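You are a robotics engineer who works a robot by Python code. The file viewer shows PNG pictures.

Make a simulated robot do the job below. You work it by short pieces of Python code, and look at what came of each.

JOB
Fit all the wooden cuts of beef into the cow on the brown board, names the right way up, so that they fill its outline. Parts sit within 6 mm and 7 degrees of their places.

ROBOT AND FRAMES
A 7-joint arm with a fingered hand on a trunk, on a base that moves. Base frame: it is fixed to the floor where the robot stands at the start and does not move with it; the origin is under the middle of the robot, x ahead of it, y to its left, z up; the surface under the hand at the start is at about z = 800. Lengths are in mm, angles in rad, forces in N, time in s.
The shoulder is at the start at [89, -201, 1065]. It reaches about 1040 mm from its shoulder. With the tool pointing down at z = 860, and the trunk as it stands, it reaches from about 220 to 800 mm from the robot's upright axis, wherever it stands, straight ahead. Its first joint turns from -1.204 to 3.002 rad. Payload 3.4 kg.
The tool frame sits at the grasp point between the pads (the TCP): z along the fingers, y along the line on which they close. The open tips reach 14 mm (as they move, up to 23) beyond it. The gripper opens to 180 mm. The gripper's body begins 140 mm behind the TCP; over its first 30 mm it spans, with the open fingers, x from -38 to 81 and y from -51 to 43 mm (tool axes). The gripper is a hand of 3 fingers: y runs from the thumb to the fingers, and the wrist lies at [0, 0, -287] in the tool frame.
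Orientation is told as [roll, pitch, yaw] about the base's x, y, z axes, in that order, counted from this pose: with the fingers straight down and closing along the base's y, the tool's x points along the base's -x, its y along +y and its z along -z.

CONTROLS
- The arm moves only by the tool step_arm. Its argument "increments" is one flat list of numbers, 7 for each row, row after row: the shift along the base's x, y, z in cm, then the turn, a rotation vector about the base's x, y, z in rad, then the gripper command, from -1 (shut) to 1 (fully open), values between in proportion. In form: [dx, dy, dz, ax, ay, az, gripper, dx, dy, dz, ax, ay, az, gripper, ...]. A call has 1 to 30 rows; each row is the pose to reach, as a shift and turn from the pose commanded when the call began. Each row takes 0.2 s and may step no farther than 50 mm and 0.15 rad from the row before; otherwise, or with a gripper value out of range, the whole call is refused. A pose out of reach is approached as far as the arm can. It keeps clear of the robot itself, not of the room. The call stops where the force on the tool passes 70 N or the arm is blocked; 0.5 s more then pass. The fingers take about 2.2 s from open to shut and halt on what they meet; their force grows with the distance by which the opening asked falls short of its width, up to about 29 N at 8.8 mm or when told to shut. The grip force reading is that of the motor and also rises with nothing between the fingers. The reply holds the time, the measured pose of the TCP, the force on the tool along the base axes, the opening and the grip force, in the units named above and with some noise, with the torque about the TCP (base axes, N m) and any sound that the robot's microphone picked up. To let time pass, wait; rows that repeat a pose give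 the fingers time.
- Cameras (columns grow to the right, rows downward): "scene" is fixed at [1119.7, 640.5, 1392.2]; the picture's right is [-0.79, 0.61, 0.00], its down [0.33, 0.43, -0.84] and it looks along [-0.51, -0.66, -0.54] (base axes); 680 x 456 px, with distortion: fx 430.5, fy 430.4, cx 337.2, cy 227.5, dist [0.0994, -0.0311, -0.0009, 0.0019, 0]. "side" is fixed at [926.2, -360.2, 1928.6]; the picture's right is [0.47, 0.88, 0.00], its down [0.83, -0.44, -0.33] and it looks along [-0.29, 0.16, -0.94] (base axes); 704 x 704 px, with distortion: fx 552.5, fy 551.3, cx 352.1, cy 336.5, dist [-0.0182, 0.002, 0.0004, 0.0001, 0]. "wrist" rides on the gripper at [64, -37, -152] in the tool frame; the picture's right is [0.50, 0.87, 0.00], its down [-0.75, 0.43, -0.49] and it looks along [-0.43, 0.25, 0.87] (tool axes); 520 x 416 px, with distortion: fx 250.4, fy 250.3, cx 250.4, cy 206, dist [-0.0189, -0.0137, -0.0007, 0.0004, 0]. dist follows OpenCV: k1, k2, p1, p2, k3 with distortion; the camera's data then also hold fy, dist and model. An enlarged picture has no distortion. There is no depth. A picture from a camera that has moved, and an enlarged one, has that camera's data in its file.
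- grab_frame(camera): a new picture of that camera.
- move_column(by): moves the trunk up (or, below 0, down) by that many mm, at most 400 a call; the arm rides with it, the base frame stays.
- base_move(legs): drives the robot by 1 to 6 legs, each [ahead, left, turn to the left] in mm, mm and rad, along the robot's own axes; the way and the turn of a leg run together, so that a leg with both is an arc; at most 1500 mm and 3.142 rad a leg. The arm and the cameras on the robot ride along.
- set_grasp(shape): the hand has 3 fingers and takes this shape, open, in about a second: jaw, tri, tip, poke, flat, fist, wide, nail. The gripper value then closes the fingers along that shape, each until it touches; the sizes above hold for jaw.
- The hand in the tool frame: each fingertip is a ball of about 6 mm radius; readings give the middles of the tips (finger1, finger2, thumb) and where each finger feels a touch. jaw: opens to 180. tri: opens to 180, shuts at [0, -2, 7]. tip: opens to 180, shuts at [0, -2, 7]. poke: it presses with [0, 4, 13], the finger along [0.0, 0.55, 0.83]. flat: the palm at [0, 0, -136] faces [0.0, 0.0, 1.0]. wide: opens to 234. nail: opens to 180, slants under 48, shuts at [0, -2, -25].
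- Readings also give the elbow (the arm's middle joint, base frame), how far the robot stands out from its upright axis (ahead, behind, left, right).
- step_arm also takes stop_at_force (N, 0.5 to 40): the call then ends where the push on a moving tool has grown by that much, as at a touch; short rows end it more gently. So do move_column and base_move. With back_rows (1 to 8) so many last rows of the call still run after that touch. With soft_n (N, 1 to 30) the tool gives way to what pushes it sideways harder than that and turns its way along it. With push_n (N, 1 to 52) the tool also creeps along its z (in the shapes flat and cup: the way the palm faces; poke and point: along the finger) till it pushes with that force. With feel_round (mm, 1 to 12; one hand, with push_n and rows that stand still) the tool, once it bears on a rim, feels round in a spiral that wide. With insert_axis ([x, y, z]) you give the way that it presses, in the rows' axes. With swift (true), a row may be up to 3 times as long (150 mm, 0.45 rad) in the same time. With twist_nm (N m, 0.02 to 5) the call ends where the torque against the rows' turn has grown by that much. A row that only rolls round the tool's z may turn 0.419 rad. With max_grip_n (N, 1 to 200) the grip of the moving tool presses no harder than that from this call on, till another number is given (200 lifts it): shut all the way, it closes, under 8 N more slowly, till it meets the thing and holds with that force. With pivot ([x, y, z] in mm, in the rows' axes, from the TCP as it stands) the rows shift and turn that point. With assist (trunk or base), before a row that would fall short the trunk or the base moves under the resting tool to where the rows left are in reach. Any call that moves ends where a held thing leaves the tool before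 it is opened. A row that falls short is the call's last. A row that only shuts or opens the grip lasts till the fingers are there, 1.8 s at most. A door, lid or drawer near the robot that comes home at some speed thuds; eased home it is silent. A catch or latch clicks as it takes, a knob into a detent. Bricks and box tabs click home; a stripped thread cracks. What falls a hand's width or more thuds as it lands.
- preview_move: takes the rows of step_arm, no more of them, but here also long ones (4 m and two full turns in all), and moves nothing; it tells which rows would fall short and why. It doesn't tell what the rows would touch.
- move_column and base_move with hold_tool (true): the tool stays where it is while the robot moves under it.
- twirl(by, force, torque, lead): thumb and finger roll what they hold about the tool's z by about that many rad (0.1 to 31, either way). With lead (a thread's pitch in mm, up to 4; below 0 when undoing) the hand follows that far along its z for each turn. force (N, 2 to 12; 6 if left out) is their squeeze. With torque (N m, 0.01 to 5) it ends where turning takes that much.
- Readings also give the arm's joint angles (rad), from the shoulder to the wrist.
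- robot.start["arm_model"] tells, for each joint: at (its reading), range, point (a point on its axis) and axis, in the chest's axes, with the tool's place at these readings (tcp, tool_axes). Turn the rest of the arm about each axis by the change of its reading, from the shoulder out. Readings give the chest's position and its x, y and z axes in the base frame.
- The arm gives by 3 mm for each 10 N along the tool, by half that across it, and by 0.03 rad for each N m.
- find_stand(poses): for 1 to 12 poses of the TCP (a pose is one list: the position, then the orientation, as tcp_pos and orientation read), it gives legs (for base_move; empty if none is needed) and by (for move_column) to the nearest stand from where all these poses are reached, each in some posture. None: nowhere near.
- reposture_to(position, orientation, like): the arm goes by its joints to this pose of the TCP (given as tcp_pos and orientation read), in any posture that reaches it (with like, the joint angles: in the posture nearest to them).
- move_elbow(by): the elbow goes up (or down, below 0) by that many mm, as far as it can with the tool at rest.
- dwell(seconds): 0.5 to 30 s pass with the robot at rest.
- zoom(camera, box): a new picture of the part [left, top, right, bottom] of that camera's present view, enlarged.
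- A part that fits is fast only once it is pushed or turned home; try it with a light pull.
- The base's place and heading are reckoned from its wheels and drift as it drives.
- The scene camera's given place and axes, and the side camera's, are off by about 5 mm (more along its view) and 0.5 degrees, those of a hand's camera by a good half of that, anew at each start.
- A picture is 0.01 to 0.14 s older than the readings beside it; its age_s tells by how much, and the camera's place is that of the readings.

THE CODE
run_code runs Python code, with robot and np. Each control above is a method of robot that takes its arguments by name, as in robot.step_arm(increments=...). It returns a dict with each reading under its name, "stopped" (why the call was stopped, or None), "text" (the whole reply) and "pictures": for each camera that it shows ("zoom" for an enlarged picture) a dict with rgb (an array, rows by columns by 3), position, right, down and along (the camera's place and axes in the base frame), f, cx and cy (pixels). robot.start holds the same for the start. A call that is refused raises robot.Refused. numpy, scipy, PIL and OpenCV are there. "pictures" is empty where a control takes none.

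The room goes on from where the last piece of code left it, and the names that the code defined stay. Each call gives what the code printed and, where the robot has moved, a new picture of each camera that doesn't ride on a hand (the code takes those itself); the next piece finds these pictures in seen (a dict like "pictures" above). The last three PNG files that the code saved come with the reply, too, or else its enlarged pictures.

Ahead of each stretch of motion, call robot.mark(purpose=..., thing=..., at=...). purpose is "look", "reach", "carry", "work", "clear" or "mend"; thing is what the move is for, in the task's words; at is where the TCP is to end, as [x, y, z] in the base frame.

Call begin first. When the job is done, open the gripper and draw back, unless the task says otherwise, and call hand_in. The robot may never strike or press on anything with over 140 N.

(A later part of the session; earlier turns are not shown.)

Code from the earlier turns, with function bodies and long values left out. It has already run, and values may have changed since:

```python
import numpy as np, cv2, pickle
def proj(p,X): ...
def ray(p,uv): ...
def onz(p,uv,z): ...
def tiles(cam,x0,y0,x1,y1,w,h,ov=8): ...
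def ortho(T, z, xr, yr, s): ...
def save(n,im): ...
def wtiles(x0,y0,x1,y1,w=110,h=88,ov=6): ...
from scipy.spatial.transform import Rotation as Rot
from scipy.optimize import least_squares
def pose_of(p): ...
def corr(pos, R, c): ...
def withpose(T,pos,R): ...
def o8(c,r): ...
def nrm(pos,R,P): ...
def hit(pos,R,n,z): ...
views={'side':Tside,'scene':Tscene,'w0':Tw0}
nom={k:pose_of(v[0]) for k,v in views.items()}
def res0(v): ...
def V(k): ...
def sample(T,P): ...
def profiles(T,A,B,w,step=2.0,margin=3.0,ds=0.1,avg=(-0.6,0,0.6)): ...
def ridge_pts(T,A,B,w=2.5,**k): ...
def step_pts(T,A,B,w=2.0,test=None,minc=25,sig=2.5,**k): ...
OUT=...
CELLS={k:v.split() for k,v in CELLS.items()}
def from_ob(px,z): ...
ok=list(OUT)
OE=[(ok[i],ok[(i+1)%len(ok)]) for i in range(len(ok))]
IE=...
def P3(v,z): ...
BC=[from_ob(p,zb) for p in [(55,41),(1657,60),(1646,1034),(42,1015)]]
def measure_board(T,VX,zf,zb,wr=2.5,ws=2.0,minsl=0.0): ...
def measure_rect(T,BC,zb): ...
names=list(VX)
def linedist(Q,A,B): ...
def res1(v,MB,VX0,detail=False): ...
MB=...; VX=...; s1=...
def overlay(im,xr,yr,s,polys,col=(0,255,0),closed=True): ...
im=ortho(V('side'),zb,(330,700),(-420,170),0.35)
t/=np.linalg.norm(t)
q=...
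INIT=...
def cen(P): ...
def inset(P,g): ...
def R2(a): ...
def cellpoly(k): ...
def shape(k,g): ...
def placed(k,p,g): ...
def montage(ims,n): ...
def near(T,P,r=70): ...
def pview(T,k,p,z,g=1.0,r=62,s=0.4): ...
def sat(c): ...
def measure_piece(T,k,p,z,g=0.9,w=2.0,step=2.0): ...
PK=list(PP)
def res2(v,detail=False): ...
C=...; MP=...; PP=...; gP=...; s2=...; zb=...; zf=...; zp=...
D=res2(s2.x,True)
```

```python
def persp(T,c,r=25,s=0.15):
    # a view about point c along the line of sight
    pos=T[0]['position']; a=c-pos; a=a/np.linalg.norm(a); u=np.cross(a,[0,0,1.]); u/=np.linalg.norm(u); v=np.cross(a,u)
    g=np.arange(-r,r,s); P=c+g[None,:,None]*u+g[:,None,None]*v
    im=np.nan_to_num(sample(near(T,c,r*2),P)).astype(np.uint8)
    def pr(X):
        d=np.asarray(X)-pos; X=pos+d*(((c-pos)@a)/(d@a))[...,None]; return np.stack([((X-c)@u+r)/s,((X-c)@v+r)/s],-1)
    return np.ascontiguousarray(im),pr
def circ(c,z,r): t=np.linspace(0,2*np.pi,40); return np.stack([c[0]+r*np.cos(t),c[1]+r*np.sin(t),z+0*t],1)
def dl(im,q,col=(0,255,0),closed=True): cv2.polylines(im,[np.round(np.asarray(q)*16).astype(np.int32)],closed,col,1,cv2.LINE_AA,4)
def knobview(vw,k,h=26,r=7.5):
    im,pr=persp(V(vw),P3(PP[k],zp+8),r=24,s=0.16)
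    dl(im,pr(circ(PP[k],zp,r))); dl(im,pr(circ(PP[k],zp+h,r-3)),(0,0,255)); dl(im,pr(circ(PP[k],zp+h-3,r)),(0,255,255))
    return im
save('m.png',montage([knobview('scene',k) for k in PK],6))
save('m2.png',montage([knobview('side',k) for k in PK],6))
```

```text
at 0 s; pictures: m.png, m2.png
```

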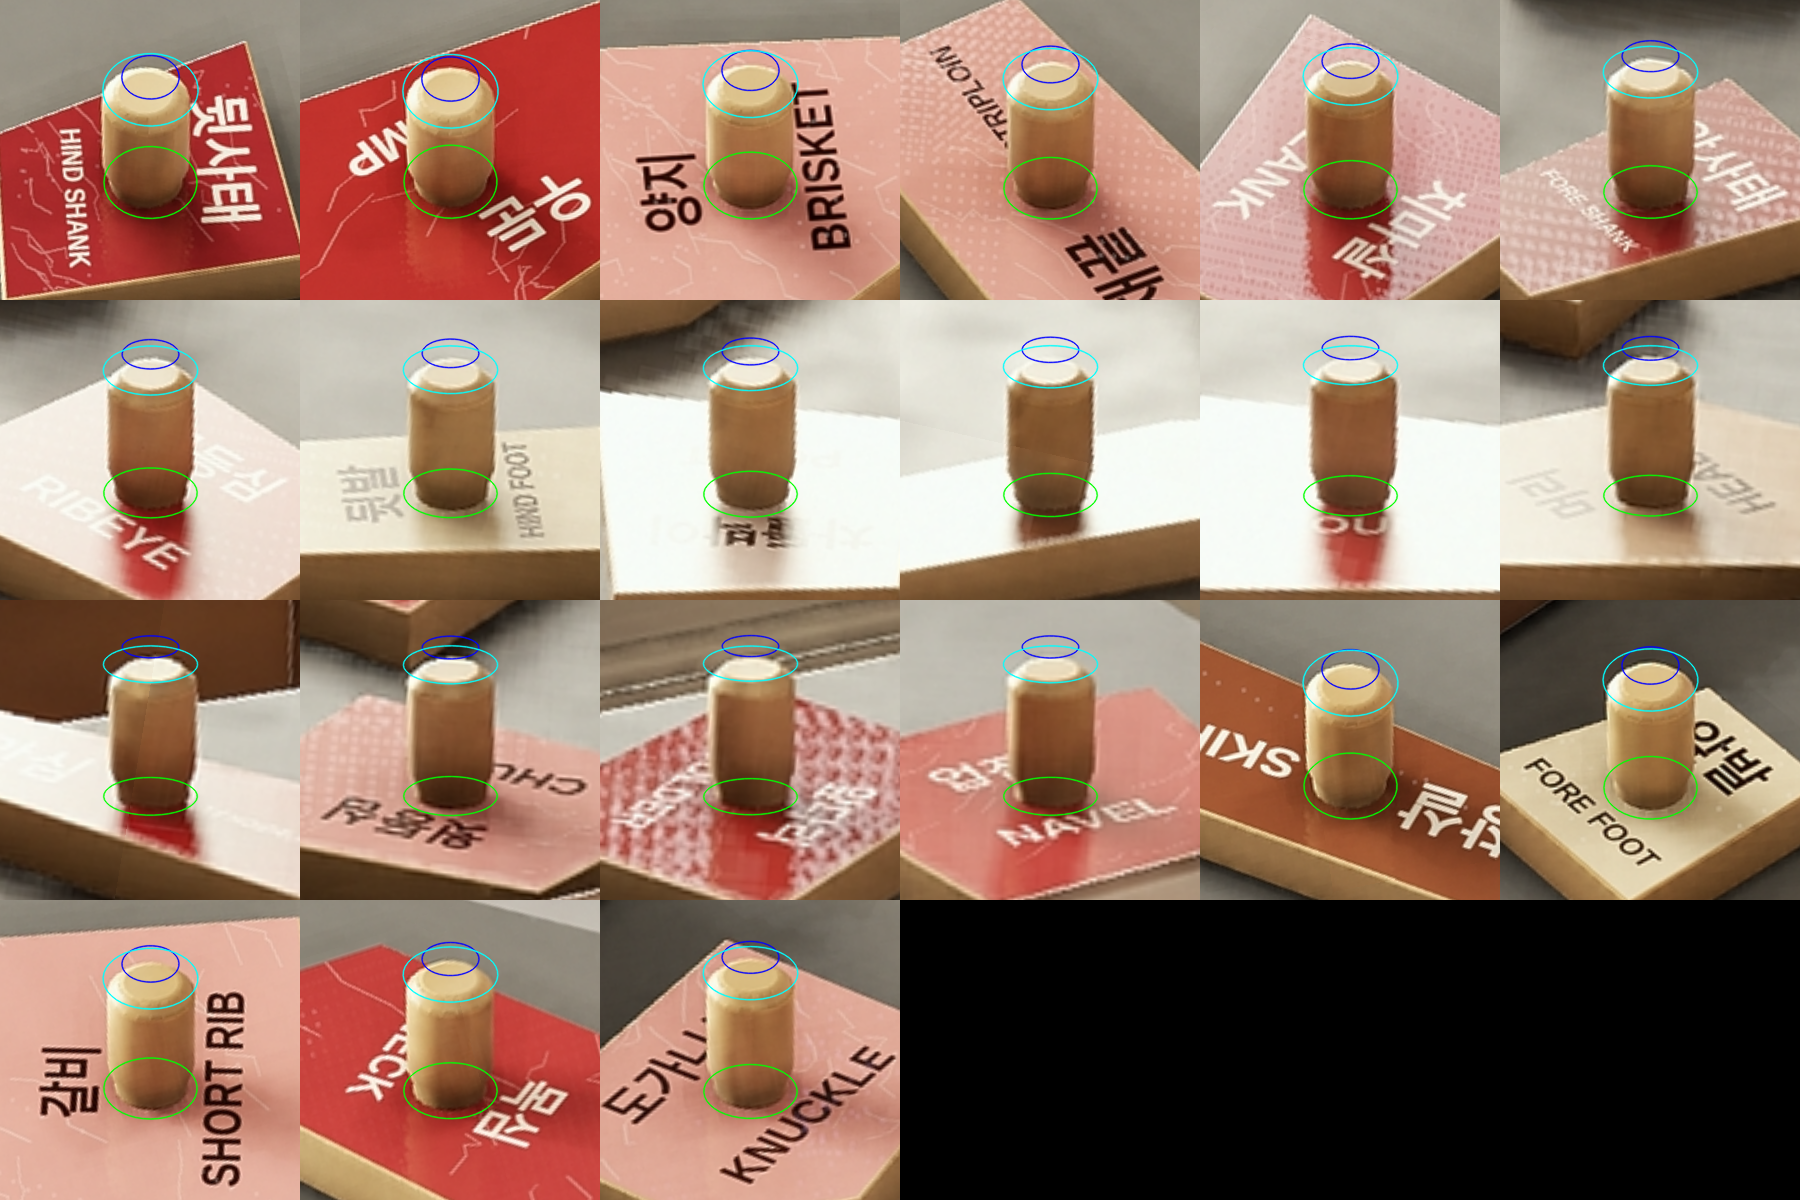

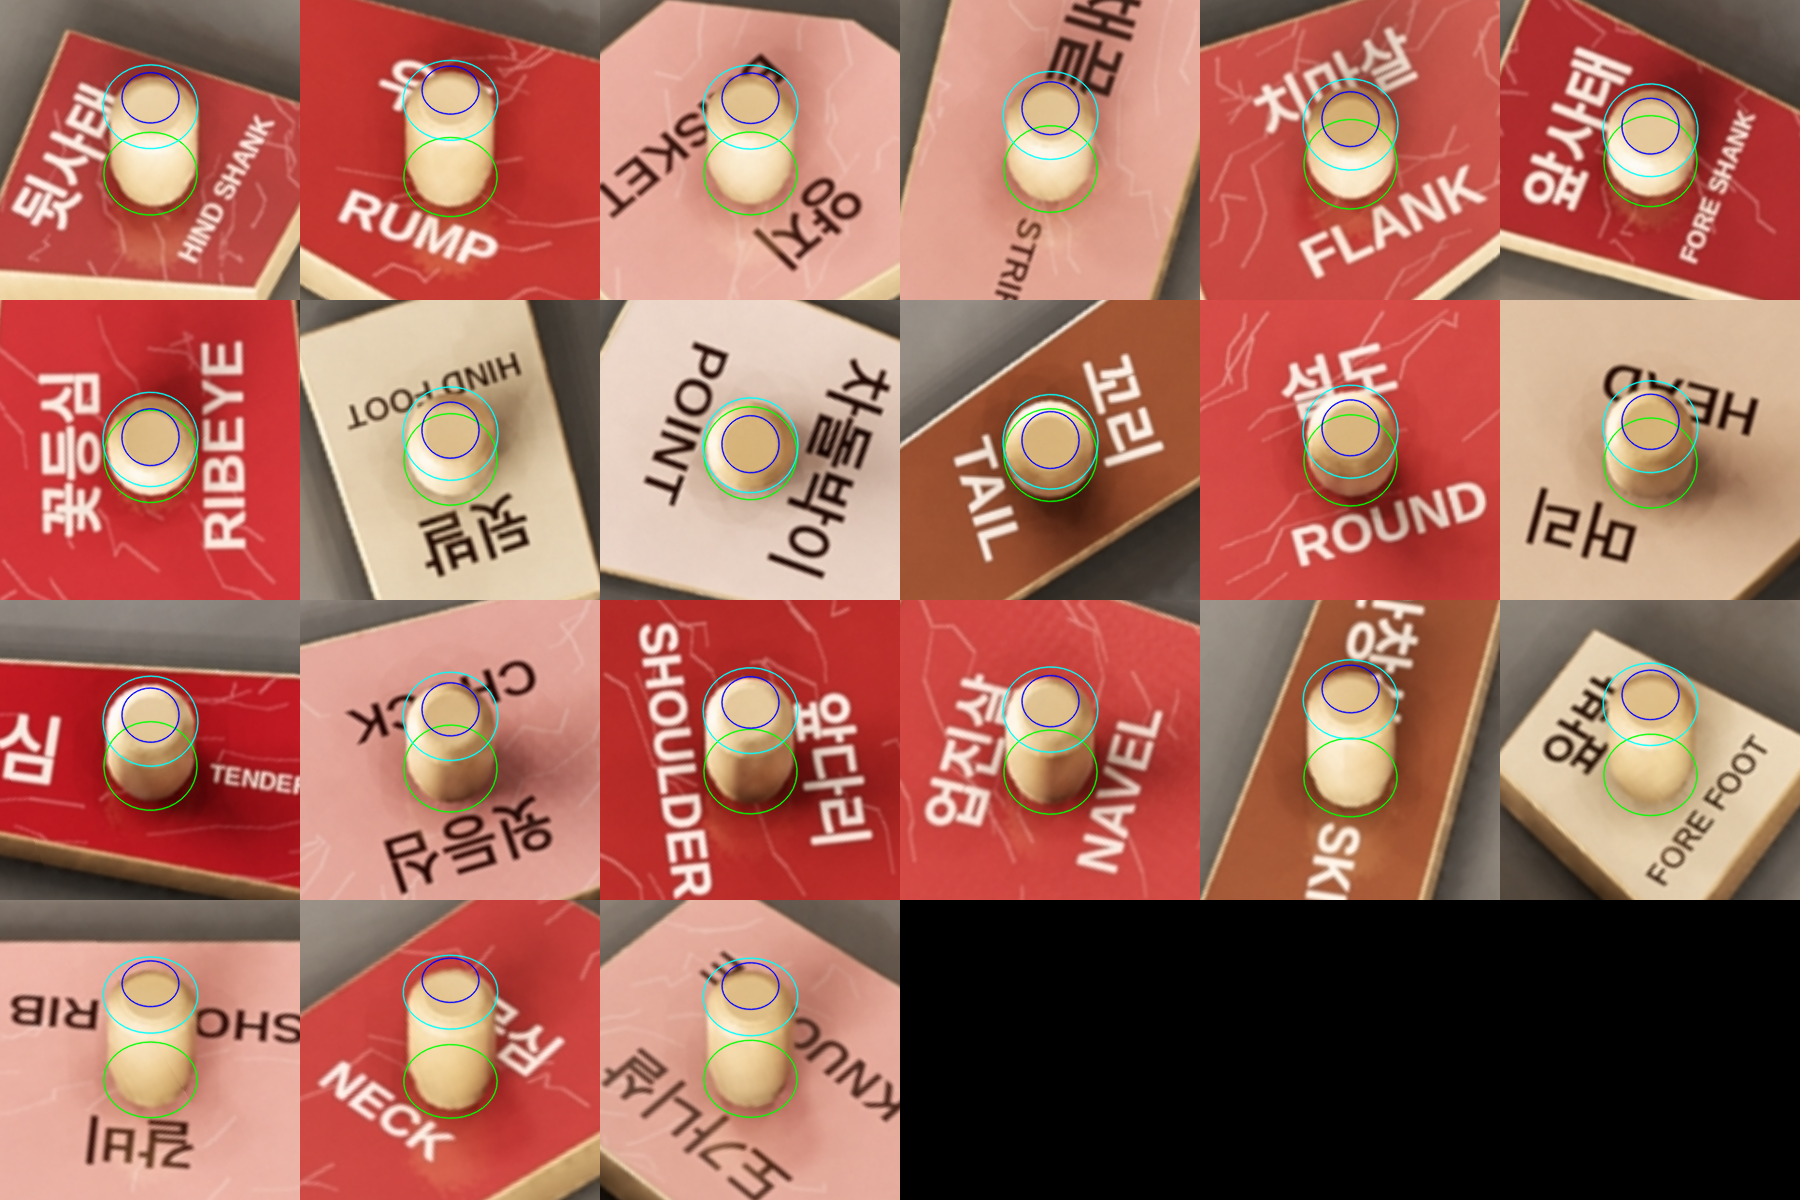

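```python
CC={k:cen(cellpoly(k)) for k in PK}
for k in PK: print(k,CC[k],PP[k][:2],round(np.degrees(PP[k][2])))
def fs(ks,cells=(),yaw=0,z=830):
    poses=[[*PP[k][:2],z,0,0,yaw] for k in ks]+[[*CC[k],z+5,0,0,yaw] for k in cells]
    r=robot.find_stand(poses=[[float(x) for x in p] for p in poses]); return r
r=fs(['hindshank','tail','rump','round','neck','navel','shoulder','tenderloin','flank'],['forefoot','hindfoot','head']); print(r)
print(fs(['hindshank','rump','neck','knuckle'],['forefoot','hindfoot','head'])['text'])
print(fs(['tail','round','navel','shoulder','tenderloin','flank'],['forefoot','hindfoot','head'])['text'])
print(fs(['navel','shoulder','tenderloin','head','chuck'],['forefoot','hindfoot','head'])['text'])
r=robot.preview_move(increments=[(896-332)/10,(214+405)/10,(860-1101)/10,0,0,0,1]); print(r)
a=robot.zoom(camera='scene',box=[400,0,680,420])['pictures']['zoom']; save('a.png',a['rgb'])
```

```text
hindshank [ 451.307 -305.857] [895.692 214.414] 158
rump [ 623.445 -289.501] [790.281 316.512] 80
brisket [511.543 -39.32 ] [775.69  188.731] -31
striploin [ 625.56  -197.537] [797.264  60.597] 0
flank [ 506.815 -221.484] [878.067 -48.595] 125
foreshank [449.173 -48.952] [ 799.161 -155.303] -169
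ribeye [ 622.913 -120.612] [ 866.614 -244.695] -151
hindfoot [ 398.278 -310.232] [ 762.162 -245.637] -16
point [503.917 -98.893] [ 865.508 -362.139] 74
tail [ 566.173 -357.573] [ 885.799 -452.003] 174
round [ 565.187 -288.317] [ 804.391 -545.504] -107
head [600.351  72.698] [ 666.489 -478.135] 10
tenderloin [ 586.116 -205.749] [ 658.506 -597.873] -146
chuck [623.487 -54.508] [ 516.157 -474.264] 34
shoulder [568.091 -44.437] [ 467.615 -586.366] 124
navel [ 506.732 -156.573] [ 408.366 -462.351] -93
skirt [ 551.806 -210.631] [650.786 292.462] 13
forefoot [393.522 -46.482] [654.081 193.415] 173
shortrib [ 566.059 -120.854] [521.929 329.726] -64
neck [605.381   9.724] [404.043 330.825] 87
knuckle [ 502.176 -292.427] [420.899 204.018] -92
{'stopped': None, 'text': 'legs: [[225.0, -75.0, 0.0], [0.0, 0.0, 1.047]]\nby: 300.0', 'legs': [[225.0, -75.0, 0.0], [0.0, 0.0, 1.047]], 'by': 300.0, 'pictures': {}}
legs: [[75.0, 375.0, 0.0]]
by: -100.0
legs: [[225.0, -75.0, 0.0], [0.0, 0.0, 1.047]]
by: 300.0
legs: [[75.0, -75.0, 0.0]]
by: 0.0
{'stopped': None, 'text': 'would fall short: row 1 (row 1: joint 2 at its end (1 is at the shoulder); short by 447.0 mm and 0.0 rad; no clear posture reaches the last pose from here; it does with the base 141.0 mm ahead and 141.0 to the left and the trunk moved by -150.0; with assist the robot looks for a place from which the rows are in reach)\nfingertips at the last pose, as now bent (base frame): [[812.0, 262.0, 854.0], [978.0, 262.0, 854.0], [895.0, 118.0, 854.0]]', 'would fall short': 'row 1 (row 1: joint 2 at its end (1 is at the shoulder); short by 447.0 mm and 0.0 rad; no clear posture reaches the last pose from here; it does with the base 141.0 mm ahead and 141.0 to the left and the trunk moved by -150.0; with assist the robot looks for a place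 from which the rows are in reach)', 'fingertips at the last pose, as now bent (base frame)': [[812.0, 262.0, 854.0], [978.0, 262.0, 854.0], [895.0, 118.0, 854.0]], 'pictures': {}}
at 0 s; pictures: scene, side, a.png
```

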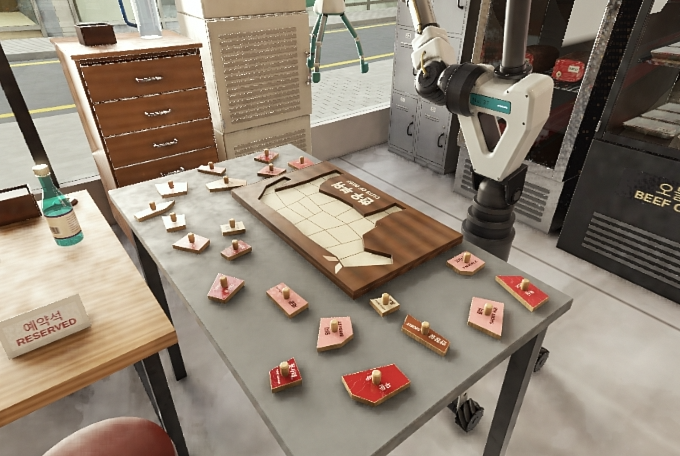

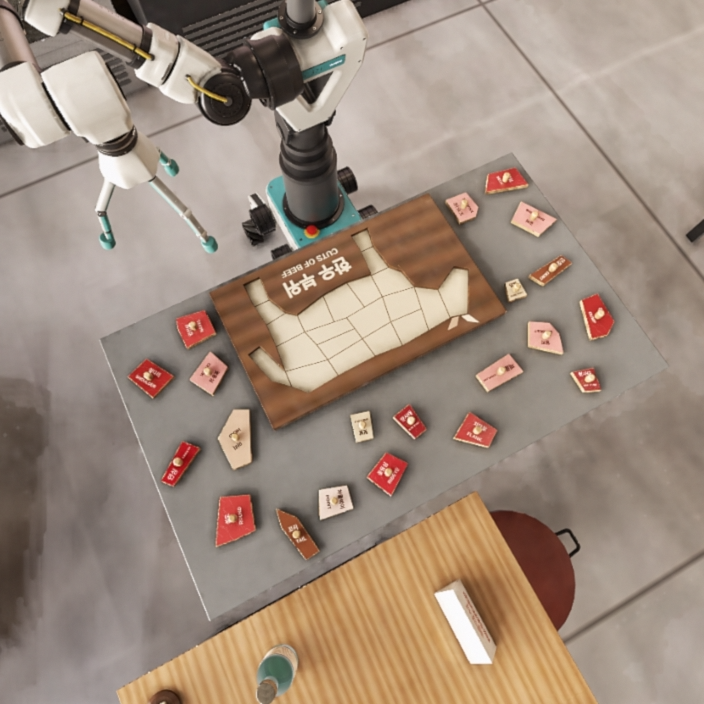

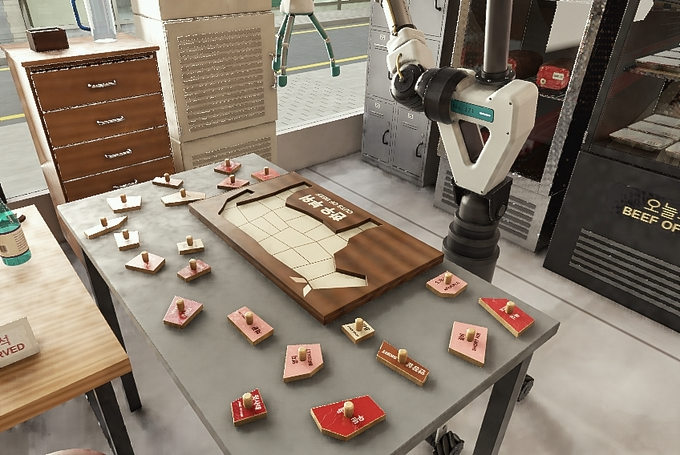

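```python
AM=robot.start['arm_model']
qa=np.array(AM['at']); rng=np.array(AM['range']); JP=np.array(AM['point']); JA=np.array(AM['axis']); JA/=np.linalg.norm(JA,axis=1)[:,None]
T0=np.array(AM['tcp']); R0=Rot.from_matrix(np.array(AM['tool_axes']).T).as_matrix()
def rod(a,t):
    K=np.array([[0,-a[2],a[1]],[a[2],0,-a[0]],[-a[1],a[0],0]]); return np.eye(3)+np.sin(t)*K+(1-np.cos(t))*K@K
def fk(q):
    R=np.eye(3); t=np.zeros(3); pts=[]; ax=[]
    for i in range(7):
        pts.append(R@JP[i]+t); ax.append(R@JA[i])
        Ri=rod(JA[i],q[i]-qa[i]); t=R@(JP[i]-Ri@JP[i])+t; R=R@Ri
    return R@T0+t,R@R0,np.array(pts),np.array(ax)
RD=np.diag([-1.,1,-1])
def Rtool(o): return Rot.from_euler('xyz',o).as_matrix()@RD
def chest_of(r): return np.array(r['chest position']),Rot.from_matrix(np.array(r['chest axes']).T).as_matrix()
cp0,cR0=chest_of(robot.start); b0=np.array(robot.start['robot x, y, heading'])
p,R,pts,ax=fk(np.array(robot.start['joint angles'])); print(cp0+cR0@p,cR0@R,cp0+pts@cR0.T)
def chest_at(b):
    Rz=rod([0,0,1],b[2]-b0[2]); return np.r_[b[:2],0]+Rz@(cp0-np.r_[b0[:2],0]),Rz@cR0
def ik(pt,Rt,q,ch,n=60,qref=None,kn=0.1):
    cp,cR=ch; pt=cR.T@(pt-cp); Rt=cR.T@Rt; q=q.copy()
    mid=rng.mean(1); half=(rng[:,1]-rng[:,0])/2
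    for it in range(n):
        p,R,pts,ax=fk(q)
        e=np.r_[(pt-p)/300,Rot.from_matrix(Rt@R.T).as_rotvec()]
        J=np.vstack([np.cross(ax,p-pts).T/300,ax.T])
        Ji=J.T@np.linalg.inv(J@J.T+1e-3*np.eye(6))
        g=-((q-mid)/half)**5*kn if qref is None else (qref-q)*kn
        dq=Ji@e+(np.eye(7)-Ji@J)@g*(it<n-5); dq*=min(1,0.3/max(abs(dq).max(),1e-9))
        q=np.clip(q+dq,rng[:,0],rng[:,1])
        if it>5 and abs(dq).max()<1e-4: break
    p,R,pts,ax=fk(q); err=np.linalg.norm(pt-p)+300*np.linalg.norm(Rot.from_matrix(Rt@R.T).as_rotvec())
    return q,err,cp+cR@pts[3]
rs=np.random.default_rng(0)
ch=chest_at(np.array([150,0,0.4]))
for tgt in [(560,-160,835),(896,214,830),(804,-545,830),(400,-310,835),(404,330,830),(408,-462,830)]:
    S=[]
    for i in range(25):
        q,e,el=ik(np.array(tgt,float),Rtool([0,0,0]),rs.uniform(rng[:,0],rng[:,1]),ch,n=80)
        if e<2 and not any(abs(q-s).max()<0.4 for s in S): S.append(q); print(tgt,q,el.round())
```

```text
[ 329.803 -401.446 1104.555] [[-1.    -0.001  0.001]
 [-0.001  1.    -0.005]
 [-0.001 -0.005 -1.   ]] [[  88.606 -126.981 1065.386]
 [  88.601 -201.882 1065.407]
 [  46.924 -276.249 1143.359]
 [ -20.358 -455.477 1335.463]
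 [  91.216 -473.568 1369.712]
 [ 329.661 -400.02  1391.789]
 [ 329.655 -400.257 1336.778]]
(560, -160, 835) [-0.315  1.503  0.777  2.438 -1.433  1.762  2.802] [ 477. -500. 1050.]
(560, -160, 835) [ 0.444  2.136 -0.3    2.449 -1.231  1.126  2.618] [ 429. -460. 1265.]
(560, -160, 835) [ 1.847  1.621 -1.414  2.438 -1.418  1.702  2.792] [ 472. -502. 1071.]
(896, 214, 830) [ 1.836  0.283 -1.457  0.752 -1.639  1.678  2.431] [ 692.  -76. 1082.]
(896, 214, 830) [ 1.944  0.323 -1.676  1.19   1.717 -1.565 -0.319] [ 692.  -93. 1115.]
(804, -545, 830) [2.015 0.419 1.57  1.506 1.372 1.498 0.047] [ 690. -195. 1137.]
(804, -545, 830) [-0.427  1.395  0.966  1.507  1.407 -1.858 -1.394] [ 450. -509. 1022.]
(804, -545, 830) [ 0.702  1.803 -0.683  1.102 -1.294  1.488  1.356] [ 450. -504. 1138.]
(804, -545, 830) [ 1.729  1.679 -1.355  1.094 -1.629  1.701  1.376] [ 452. -511. 1073.]
(804, -545, 830) [-0.447  1.437  1.025  1.101 -1.825  1.824  1.359] [ 458. -507. 1036.]
(804, -545, 830) [-0.202  2.365 -1.003  1.301  0.015  0.975  0.779] [ 537. -370. 1290.]
(404, 330, 830) [ 2.064 -0.066 -1.583  2.073  1.786 -1.422  0.943] [ 632.   44. 1163.]
(404, 330, 830) [ 2.008 -0.094 -1.615  1.688 -1.375  1.485 -2.549] [ 631.   55. 1141.]
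(408, -462, 830) [ 2.057  0.516  1.416  2.215 -1.764 -1.46   2.367] [ 680. -233. 1150.]
(408, -462, 830) [-1.1    0.406  1.768  2.211 -1.577  1.935  1.416] [  75. -445.  991.]
at 0 s; pictures: none, as the robot has not moved
```

```python
ch=chest_at(b0); sh=np.array([88.6,-201.9])
q=np.array([1.8,0.9,-1.45,1.5,-1.5,1.6,0.])
for d in [500,400,300,280,260,240,220,200]:
    q,e,el=ik(np.r_[sh+[d,0],835],Rtool([0,0,2.2]),q,ch,n=100); print(d,q,round(e,1),el.round())
q=np.array([1.8,0.9,-1.45,1.5,-1.5,1.6,0.])
for d in [600,680,700,720,730,740,750,760]:
    q,e,el=ik(np.r_[sh+[d,0],835],Rtool([0,0,2.2]),q,ch,n=100); print(d,q,round(e,1),el.round())
def pv(pt,yaw,start=None):
    s=np.array(robot.start['tcp_pos']); d=(np.array(pt)-s)/10
    r=robot.preview_move(increments=[float(x) for x in [*d,0,0,yaw,1]]); return r['text'].split('\n')[0]
for k in ['forefoot','hindfoot','foreshank','head','neck','knuckle','shortrib','navel','chuck']:
    print(k,pv([*PP[k][:2],832],1.5))
for d in [260,280,300,700,720,740]: print(d,pv([*(sh+[d,0]),835],1.5))
```

```text
500 [ 1.999  0.865 -1.701  1.644 -1.443  1.581  0.142] 0.0 [ 358. -474. 1115.]
400 [ 2.01   1.018 -1.673  1.983 -1.442  1.596  0.332] 0.0 [ 314. -513. 1109.]
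300 [ 1.998  1.145 -1.614  2.287 -1.422  1.619  0.515] 0.0 [ 274. -539. 1100.]
280 [ 1.994  1.167 -1.599  2.346 -1.414  1.623  0.553] 0.0 [ 266. -543. 1099.]
260 [ 1.99   1.187 -1.584  2.403 -1.405  1.626  0.591] 0.0 [ 260. -547. 1097.]
240 [ 1.985  1.205 -1.567  2.46  -1.394  1.629  0.631] 0.0 [ 253. -550. 1096.]
220 [ 1.98   1.222 -1.548  2.513 -1.382  1.632  0.672] 1.8 [ 248. -553. 1095.]
200 [ 1.973  1.239 -1.525  2.513 -1.367  1.635  0.712] 37.9 [ 242. -555. 1093.]
600 [ 1.974  0.677 -1.717  1.239 -1.432  1.578 -0.076] 0.0 [ 405. -418. 1115.]
680 [ 1.936  0.471 -1.708  0.803 -1.432  1.598 -0.303] 0.0 [ 443. -348. 1108.]
700 [ 1.919  0.401 -1.69   0.654 -1.447  1.611 -0.38 ] 0.0 [ 453. -323. 1104.]
720 [ 1.9    0.311 -1.656  0.463 -1.48   1.628 -0.479] 0.0 [ 463. -289. 1099.]
730 [ 1.888  0.247 -1.622  0.329 -1.516  1.639 -0.548] 0.0 [ 468. -265. 1096.]
740 [ 1.879  0.129 -1.543  0.082 -1.602  1.649 -0.676] 0.0 [ 473. -220. 1096.]
750 [ 1.894  0.007 -1.395  0.035 -1.759  1.624 -0.807] 134.0 [ 471. -173. 1106.]
760 [ 1.861  0.084 -0.195  0.035 -2.862  1.661 -0.728] 64.2 [ 470. -228. 1119.]
forefoot would fall short: row 1 (row 1: joint 2 at its end (1 is at the shoulder); short by 298.0 mm and 0.611 rad; another posture of the arm reaches the last pose; with assist the robot looks for a place from which the rows are in reach)
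hindfoot would fall short: row 1 (row 1: joint 1, 2 at its end (1 is at the shoulder); short by 8.0 mm and 0.017 rad; another posture of the arm reaches the last pose; with assist the robot looks for a place from which the rows are in reach)
foreshank would fall short: row 1 (row 1: joint 1, 2 at its end (1 is at the shoulder); short by 95.0 mm and 0.244 rad; another posture of the arm reaches the last pose; with assist the robot looks for a place from which the rows are in reach)
head every row is in reach
neck would fall short: row 1 (row 1: joint 2 at its end (1 is at the shoulder); short by 383.0 mm and 0.75 rad; another posture of the arm reaches the last pose; with assist the robot looks for a place from which the rows are in reach)
knuckle would fall short: row 1 (row 1: joint 2 at its end (1 is at the shoulder); short by 256.0 mm and 0.576 rad; another posture of the arm reaches the last pose; with assist the robot looks for a place from which the rows are in reach)
shortrib would fall short: row 1 (row 1: joint 2 at its end (1 is at the shoulder); short by 396.0 mm and 0.733 rad; another posture of the arm reaches the last pose; with assist the robot looks for a place from which the rows are in reach)
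navel every row is in reach
chuck every row is in reach
260 every row is in reach
280 every row is in reach
300 every row is in reach
700 would fall short: row 1 (row 1: joint 1, 2 at its end (1 is at the shoulder); short by 57.0 mm and 0.14 rad; another posture of the arm reaches the last pose; with assist the robot looks for a place from which the rows are in reach)
720 would fall short: row 1 (row 1: joint 1, 2 at its end (1 is at the shoulder); short by 78.0 mm and 0.192 rad; another posture of the arm reaches the last pose; with assist the robot looks for a place from which the rows are in reach)
740 would fall short: row 1 (row 1: joint 1, 2 at its end (1 is at the shoulder); short by 98.0 mm and 0.244 rad; another posture of the arm reaches the last pose; with assist the robot looks for a place from which the rows are in reach)
at 0 s; pictures: scene, side
```

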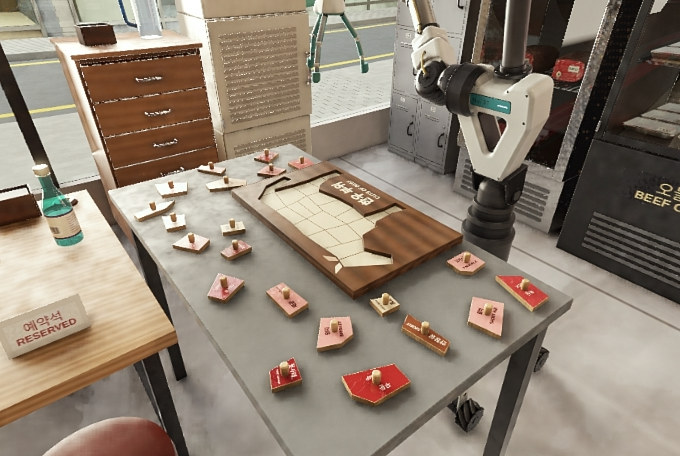

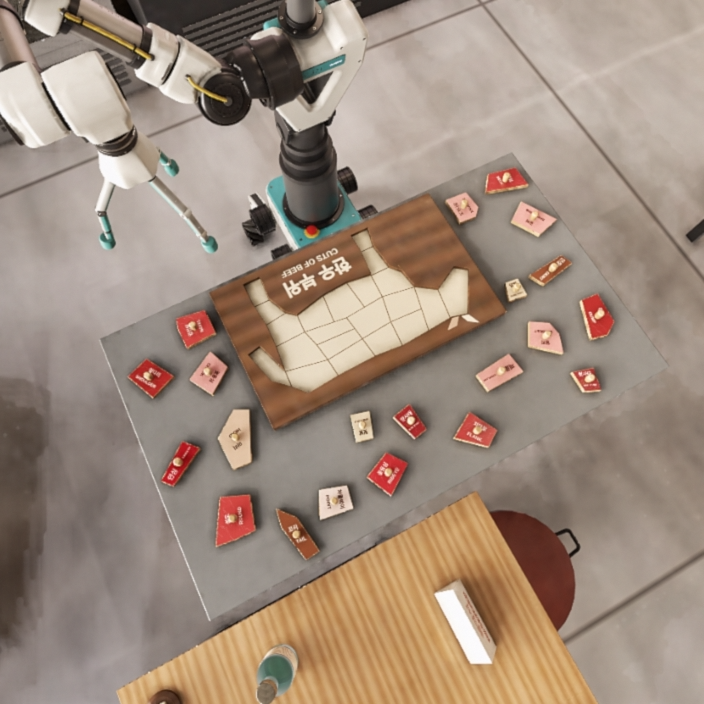

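```python
ch=chest_at(b0)
yaw0=0.9
hov=np.r_[PP['head'][:2],925.]
q,e,el=ik(hov,Rtool([0,0,yaw0]),np.array([1.95,0.9,-1.65,1.2,-1.45,1.6,0.6]),ch,n=100); print(q,e,el)
LOG=[]
def note(r,tag=''):
    global ST
    ST=r; LOG.append((tag,{k:v for k,v in r.items() if k!='pictures'})); return r
robot.mark(purpose='reach',thing='head piece',at=[float(x) for x in hov])
r=note(robot.reposture_to(position=[float(x) for x in hov],orientation=[0,0,yaw0],like=[float(x) for x in q]),'hover head')
print(r['text'])
g=robot.grab_frame(camera='wrist'); w=g['pictures']['wrist']; print({k:v for k,v in w.items() if k!='rgb'})
save('w.png',cv2.resize(w['rgb'],None,fx=2,fy=2,interpolation=cv2.INTER_CUBIC))
```

```text
[ 2.139  0.979 -1.741  0.96  -1.481  1.768  0.645] 0.023328605995804802 [ 317.944 -503.482 1139.853]
time_s: 4.0
tcp_pos: [667.6, -479.2, 922.8]
orientation: [0.004, 0.001, 0.9]
contact_force: [-0.5, -0.1, 0.5]
torque: [-0.04, 0.02, -0.04]
opening: 179.8
grip_force: 0.1
shape: jaw
fingertips: [[83.6, 48.5, 7.3], [-82.9, 47.9, 6.8], [0.3, -95.3, 7.9]]
joint angles: [2.098, 0.984, -1.66, 0.976, -1.527, 1.794, 0.661]
elbow: [318.6, -507.2, 1136.7]
trunk travel left (down, up): [-175.0, 367.0]
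robot x, y, heading: [-4.4, -0.7, 0.007]
stands out: [753.0, 255.0, 237.0, 599.0]
chest position: [72.8, -7.0, 1071.7]
chest axes: [[0.9732, 0.0014, -0.2299], [-0.0001, 1.0, 0.0057], [0.2299, -0.0055, 0.9732]]
{'position': array([ 655.8, -552.1, 1076.3]), 'right': array([-0.989,  0.149,  0.005]), 'down': array([0.132, 0.859, 0.495]), 'along': array([ 0.07 ,  0.49 , -0.869]), 'f': 250.4, 'cx': 250.4, 'cy': 206.0, 'fy': 250.3, 'dist': array([-0.019, -0.014, -0.001,  0.   ,  0.   ]), 'model': 'radial', 'age_s': 0.031}
at 4 s; pictures: scene, side, w.png
```

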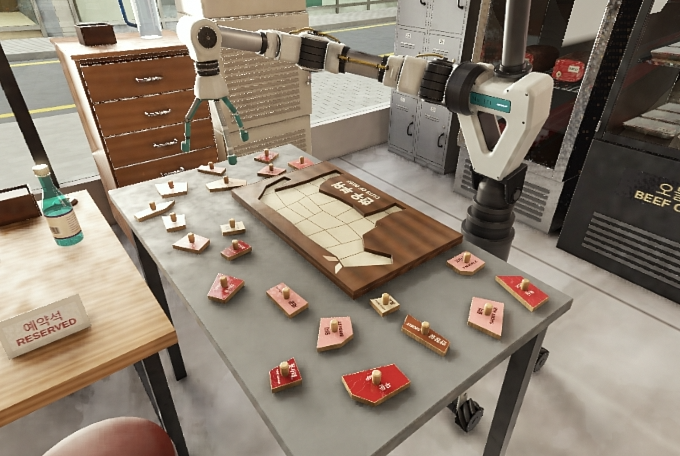

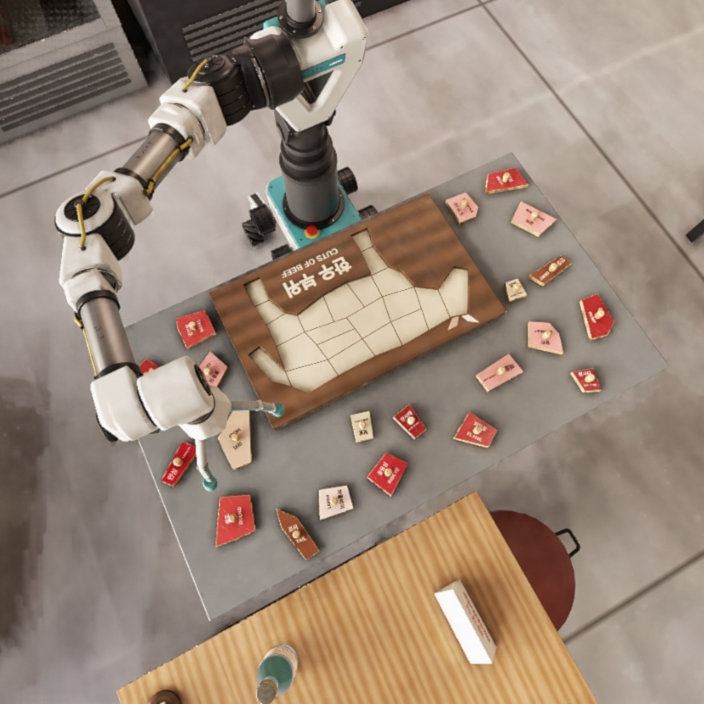

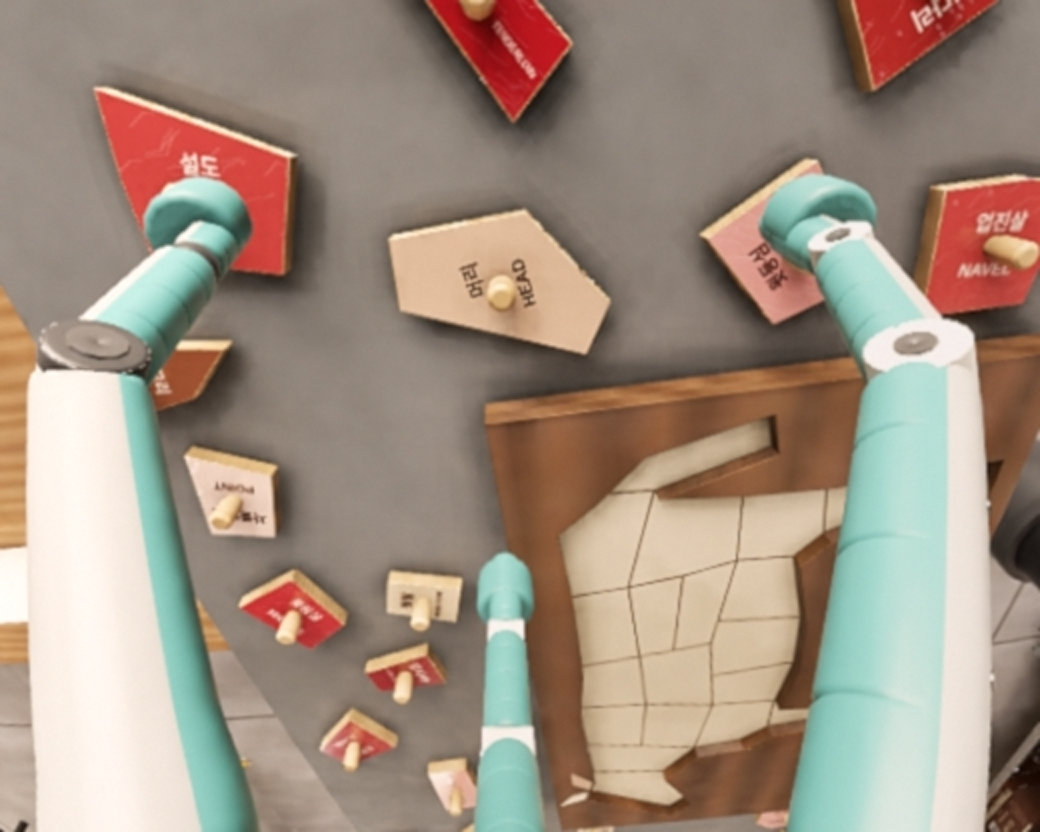

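```python
Tw1=wtiles(40,0,520,416)
views['w1']=Tw1; nom['w1']=pose_of(Tw1[0]); C['w1']=C['w0'].copy()
print(Tw1[0]['position'])
xr,yr=(340,900),(-650,150)
im=ortho(V('w1'),zf,xr,yr,0.5)
overlay(im,xr,yr,0.5,[cellpoly(k) for k in PK]); save('a.png',im)
im=ortho(V('w1'),zp,xr,(-650,-200),0.5)
overlay(im,xr,(-650,-200),0.5,[placed(k,PP[k],gP) for k in PK]); save('b.png',im)
```

```text
[ 655.8 -552.1 1076.3]
at 4 s; pictures: a.png, b.png
```

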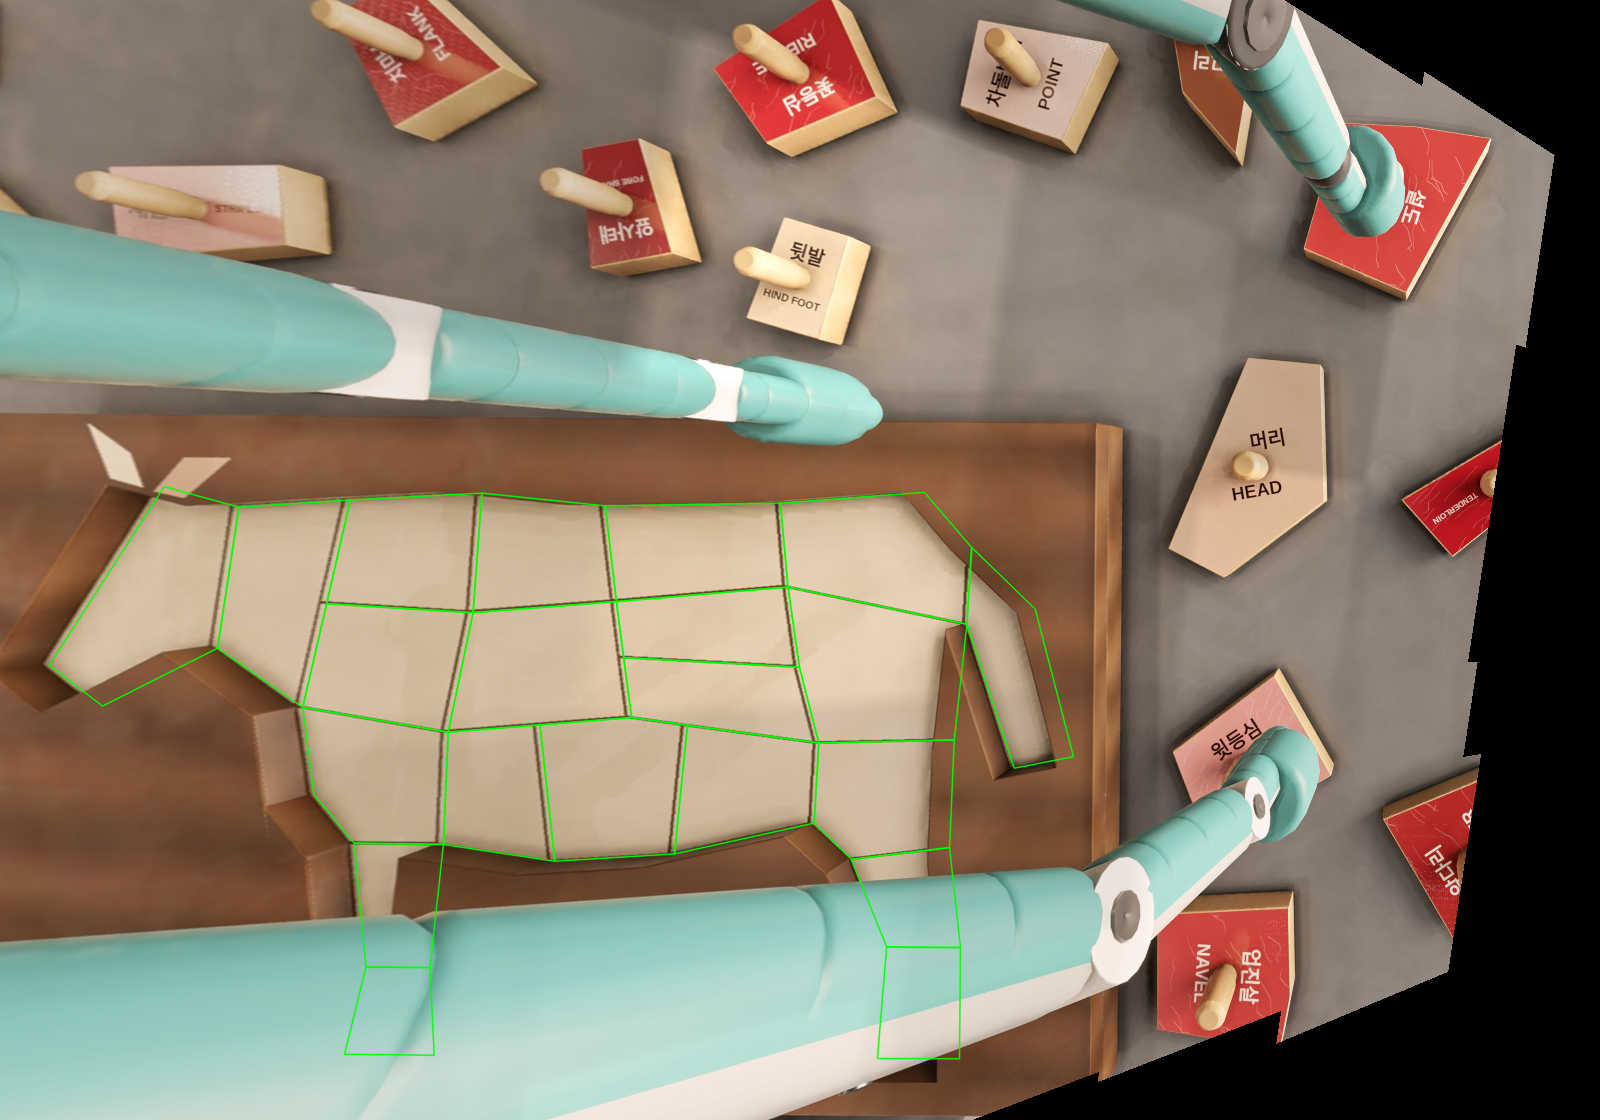

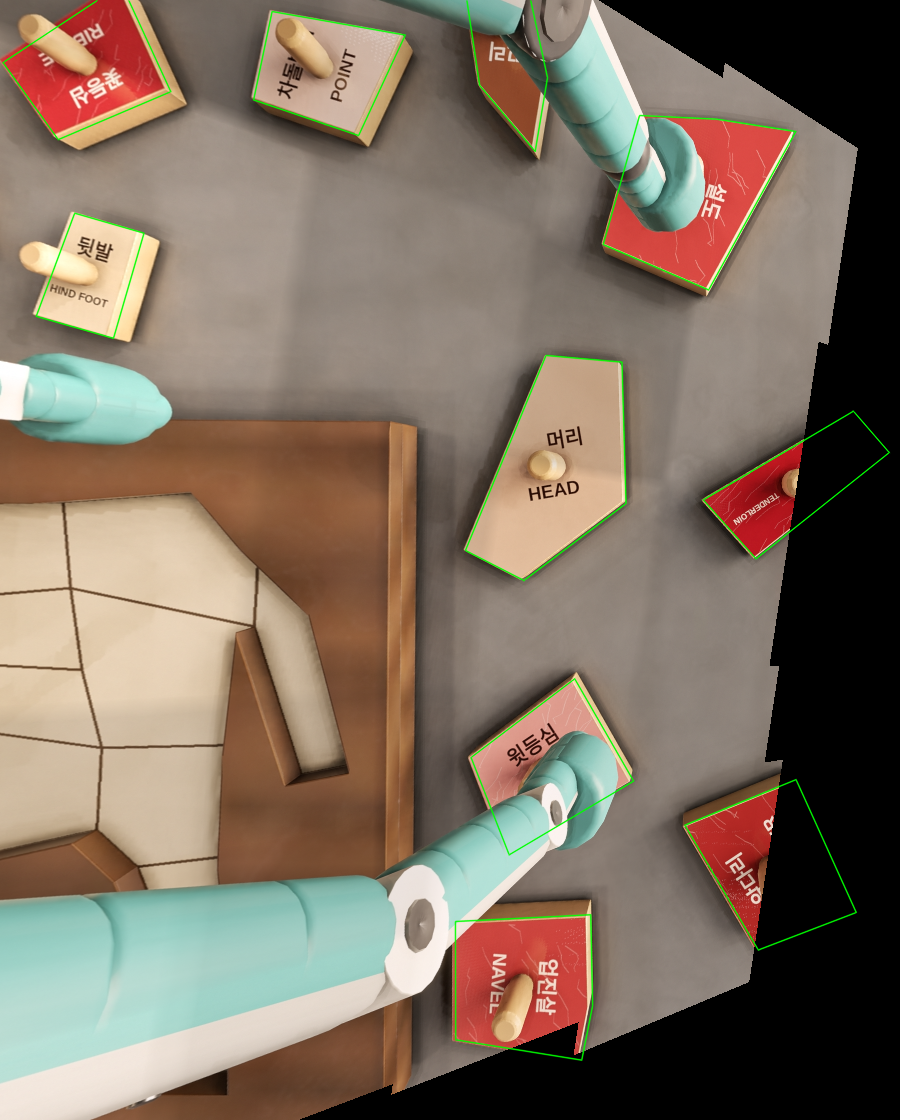

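```python
def zoomat(cam,pose,P,w):
    uv=proj(pose,P); W,H={'wrist':(520,416),'side':(704,704),'scene':(680,456)}[cam]; h=w*H/W
    l=int(np.clip(uv[0]-w/2,0,W-w)); t=int(np.clip(uv[1]-h/2,0,H-h))
    return robot.zoom(camera=cam,box=[l,t,int(l+w),int(round(t+h))])['pictures']['zoom']
z1=zoomat('wrist',w,P3(placed('round',PP['round'],0.5)[2],zp),85)
z2=zoomat('wrist',w,P3(placed('head',PP['head'],0.5)[1],zp),85)
z3=zoomat('wrist',w,P3(VX['T3']*0.8+VX['B6']*0.2,zf),85)
z4=zoomat('wrist',w,P3(placed('tenderloin',PP['tenderloin'],0.5)[1],zp),85)
save('a.png',cv2.resize(montage([z['rgb'][:416,:520] if z['rgb'].shape[0]>=416 else np.pad(z['rgb'],((0,416-z['rgb'].shape[0]),(0,0),(0,0))) for z in (z1,z2,z3,z4)],2),None,fx=1.6,fy=1.6,interpolation=cv2.INTER_CUBIC))
```

```text
at 4 s; pictures: a.png
```

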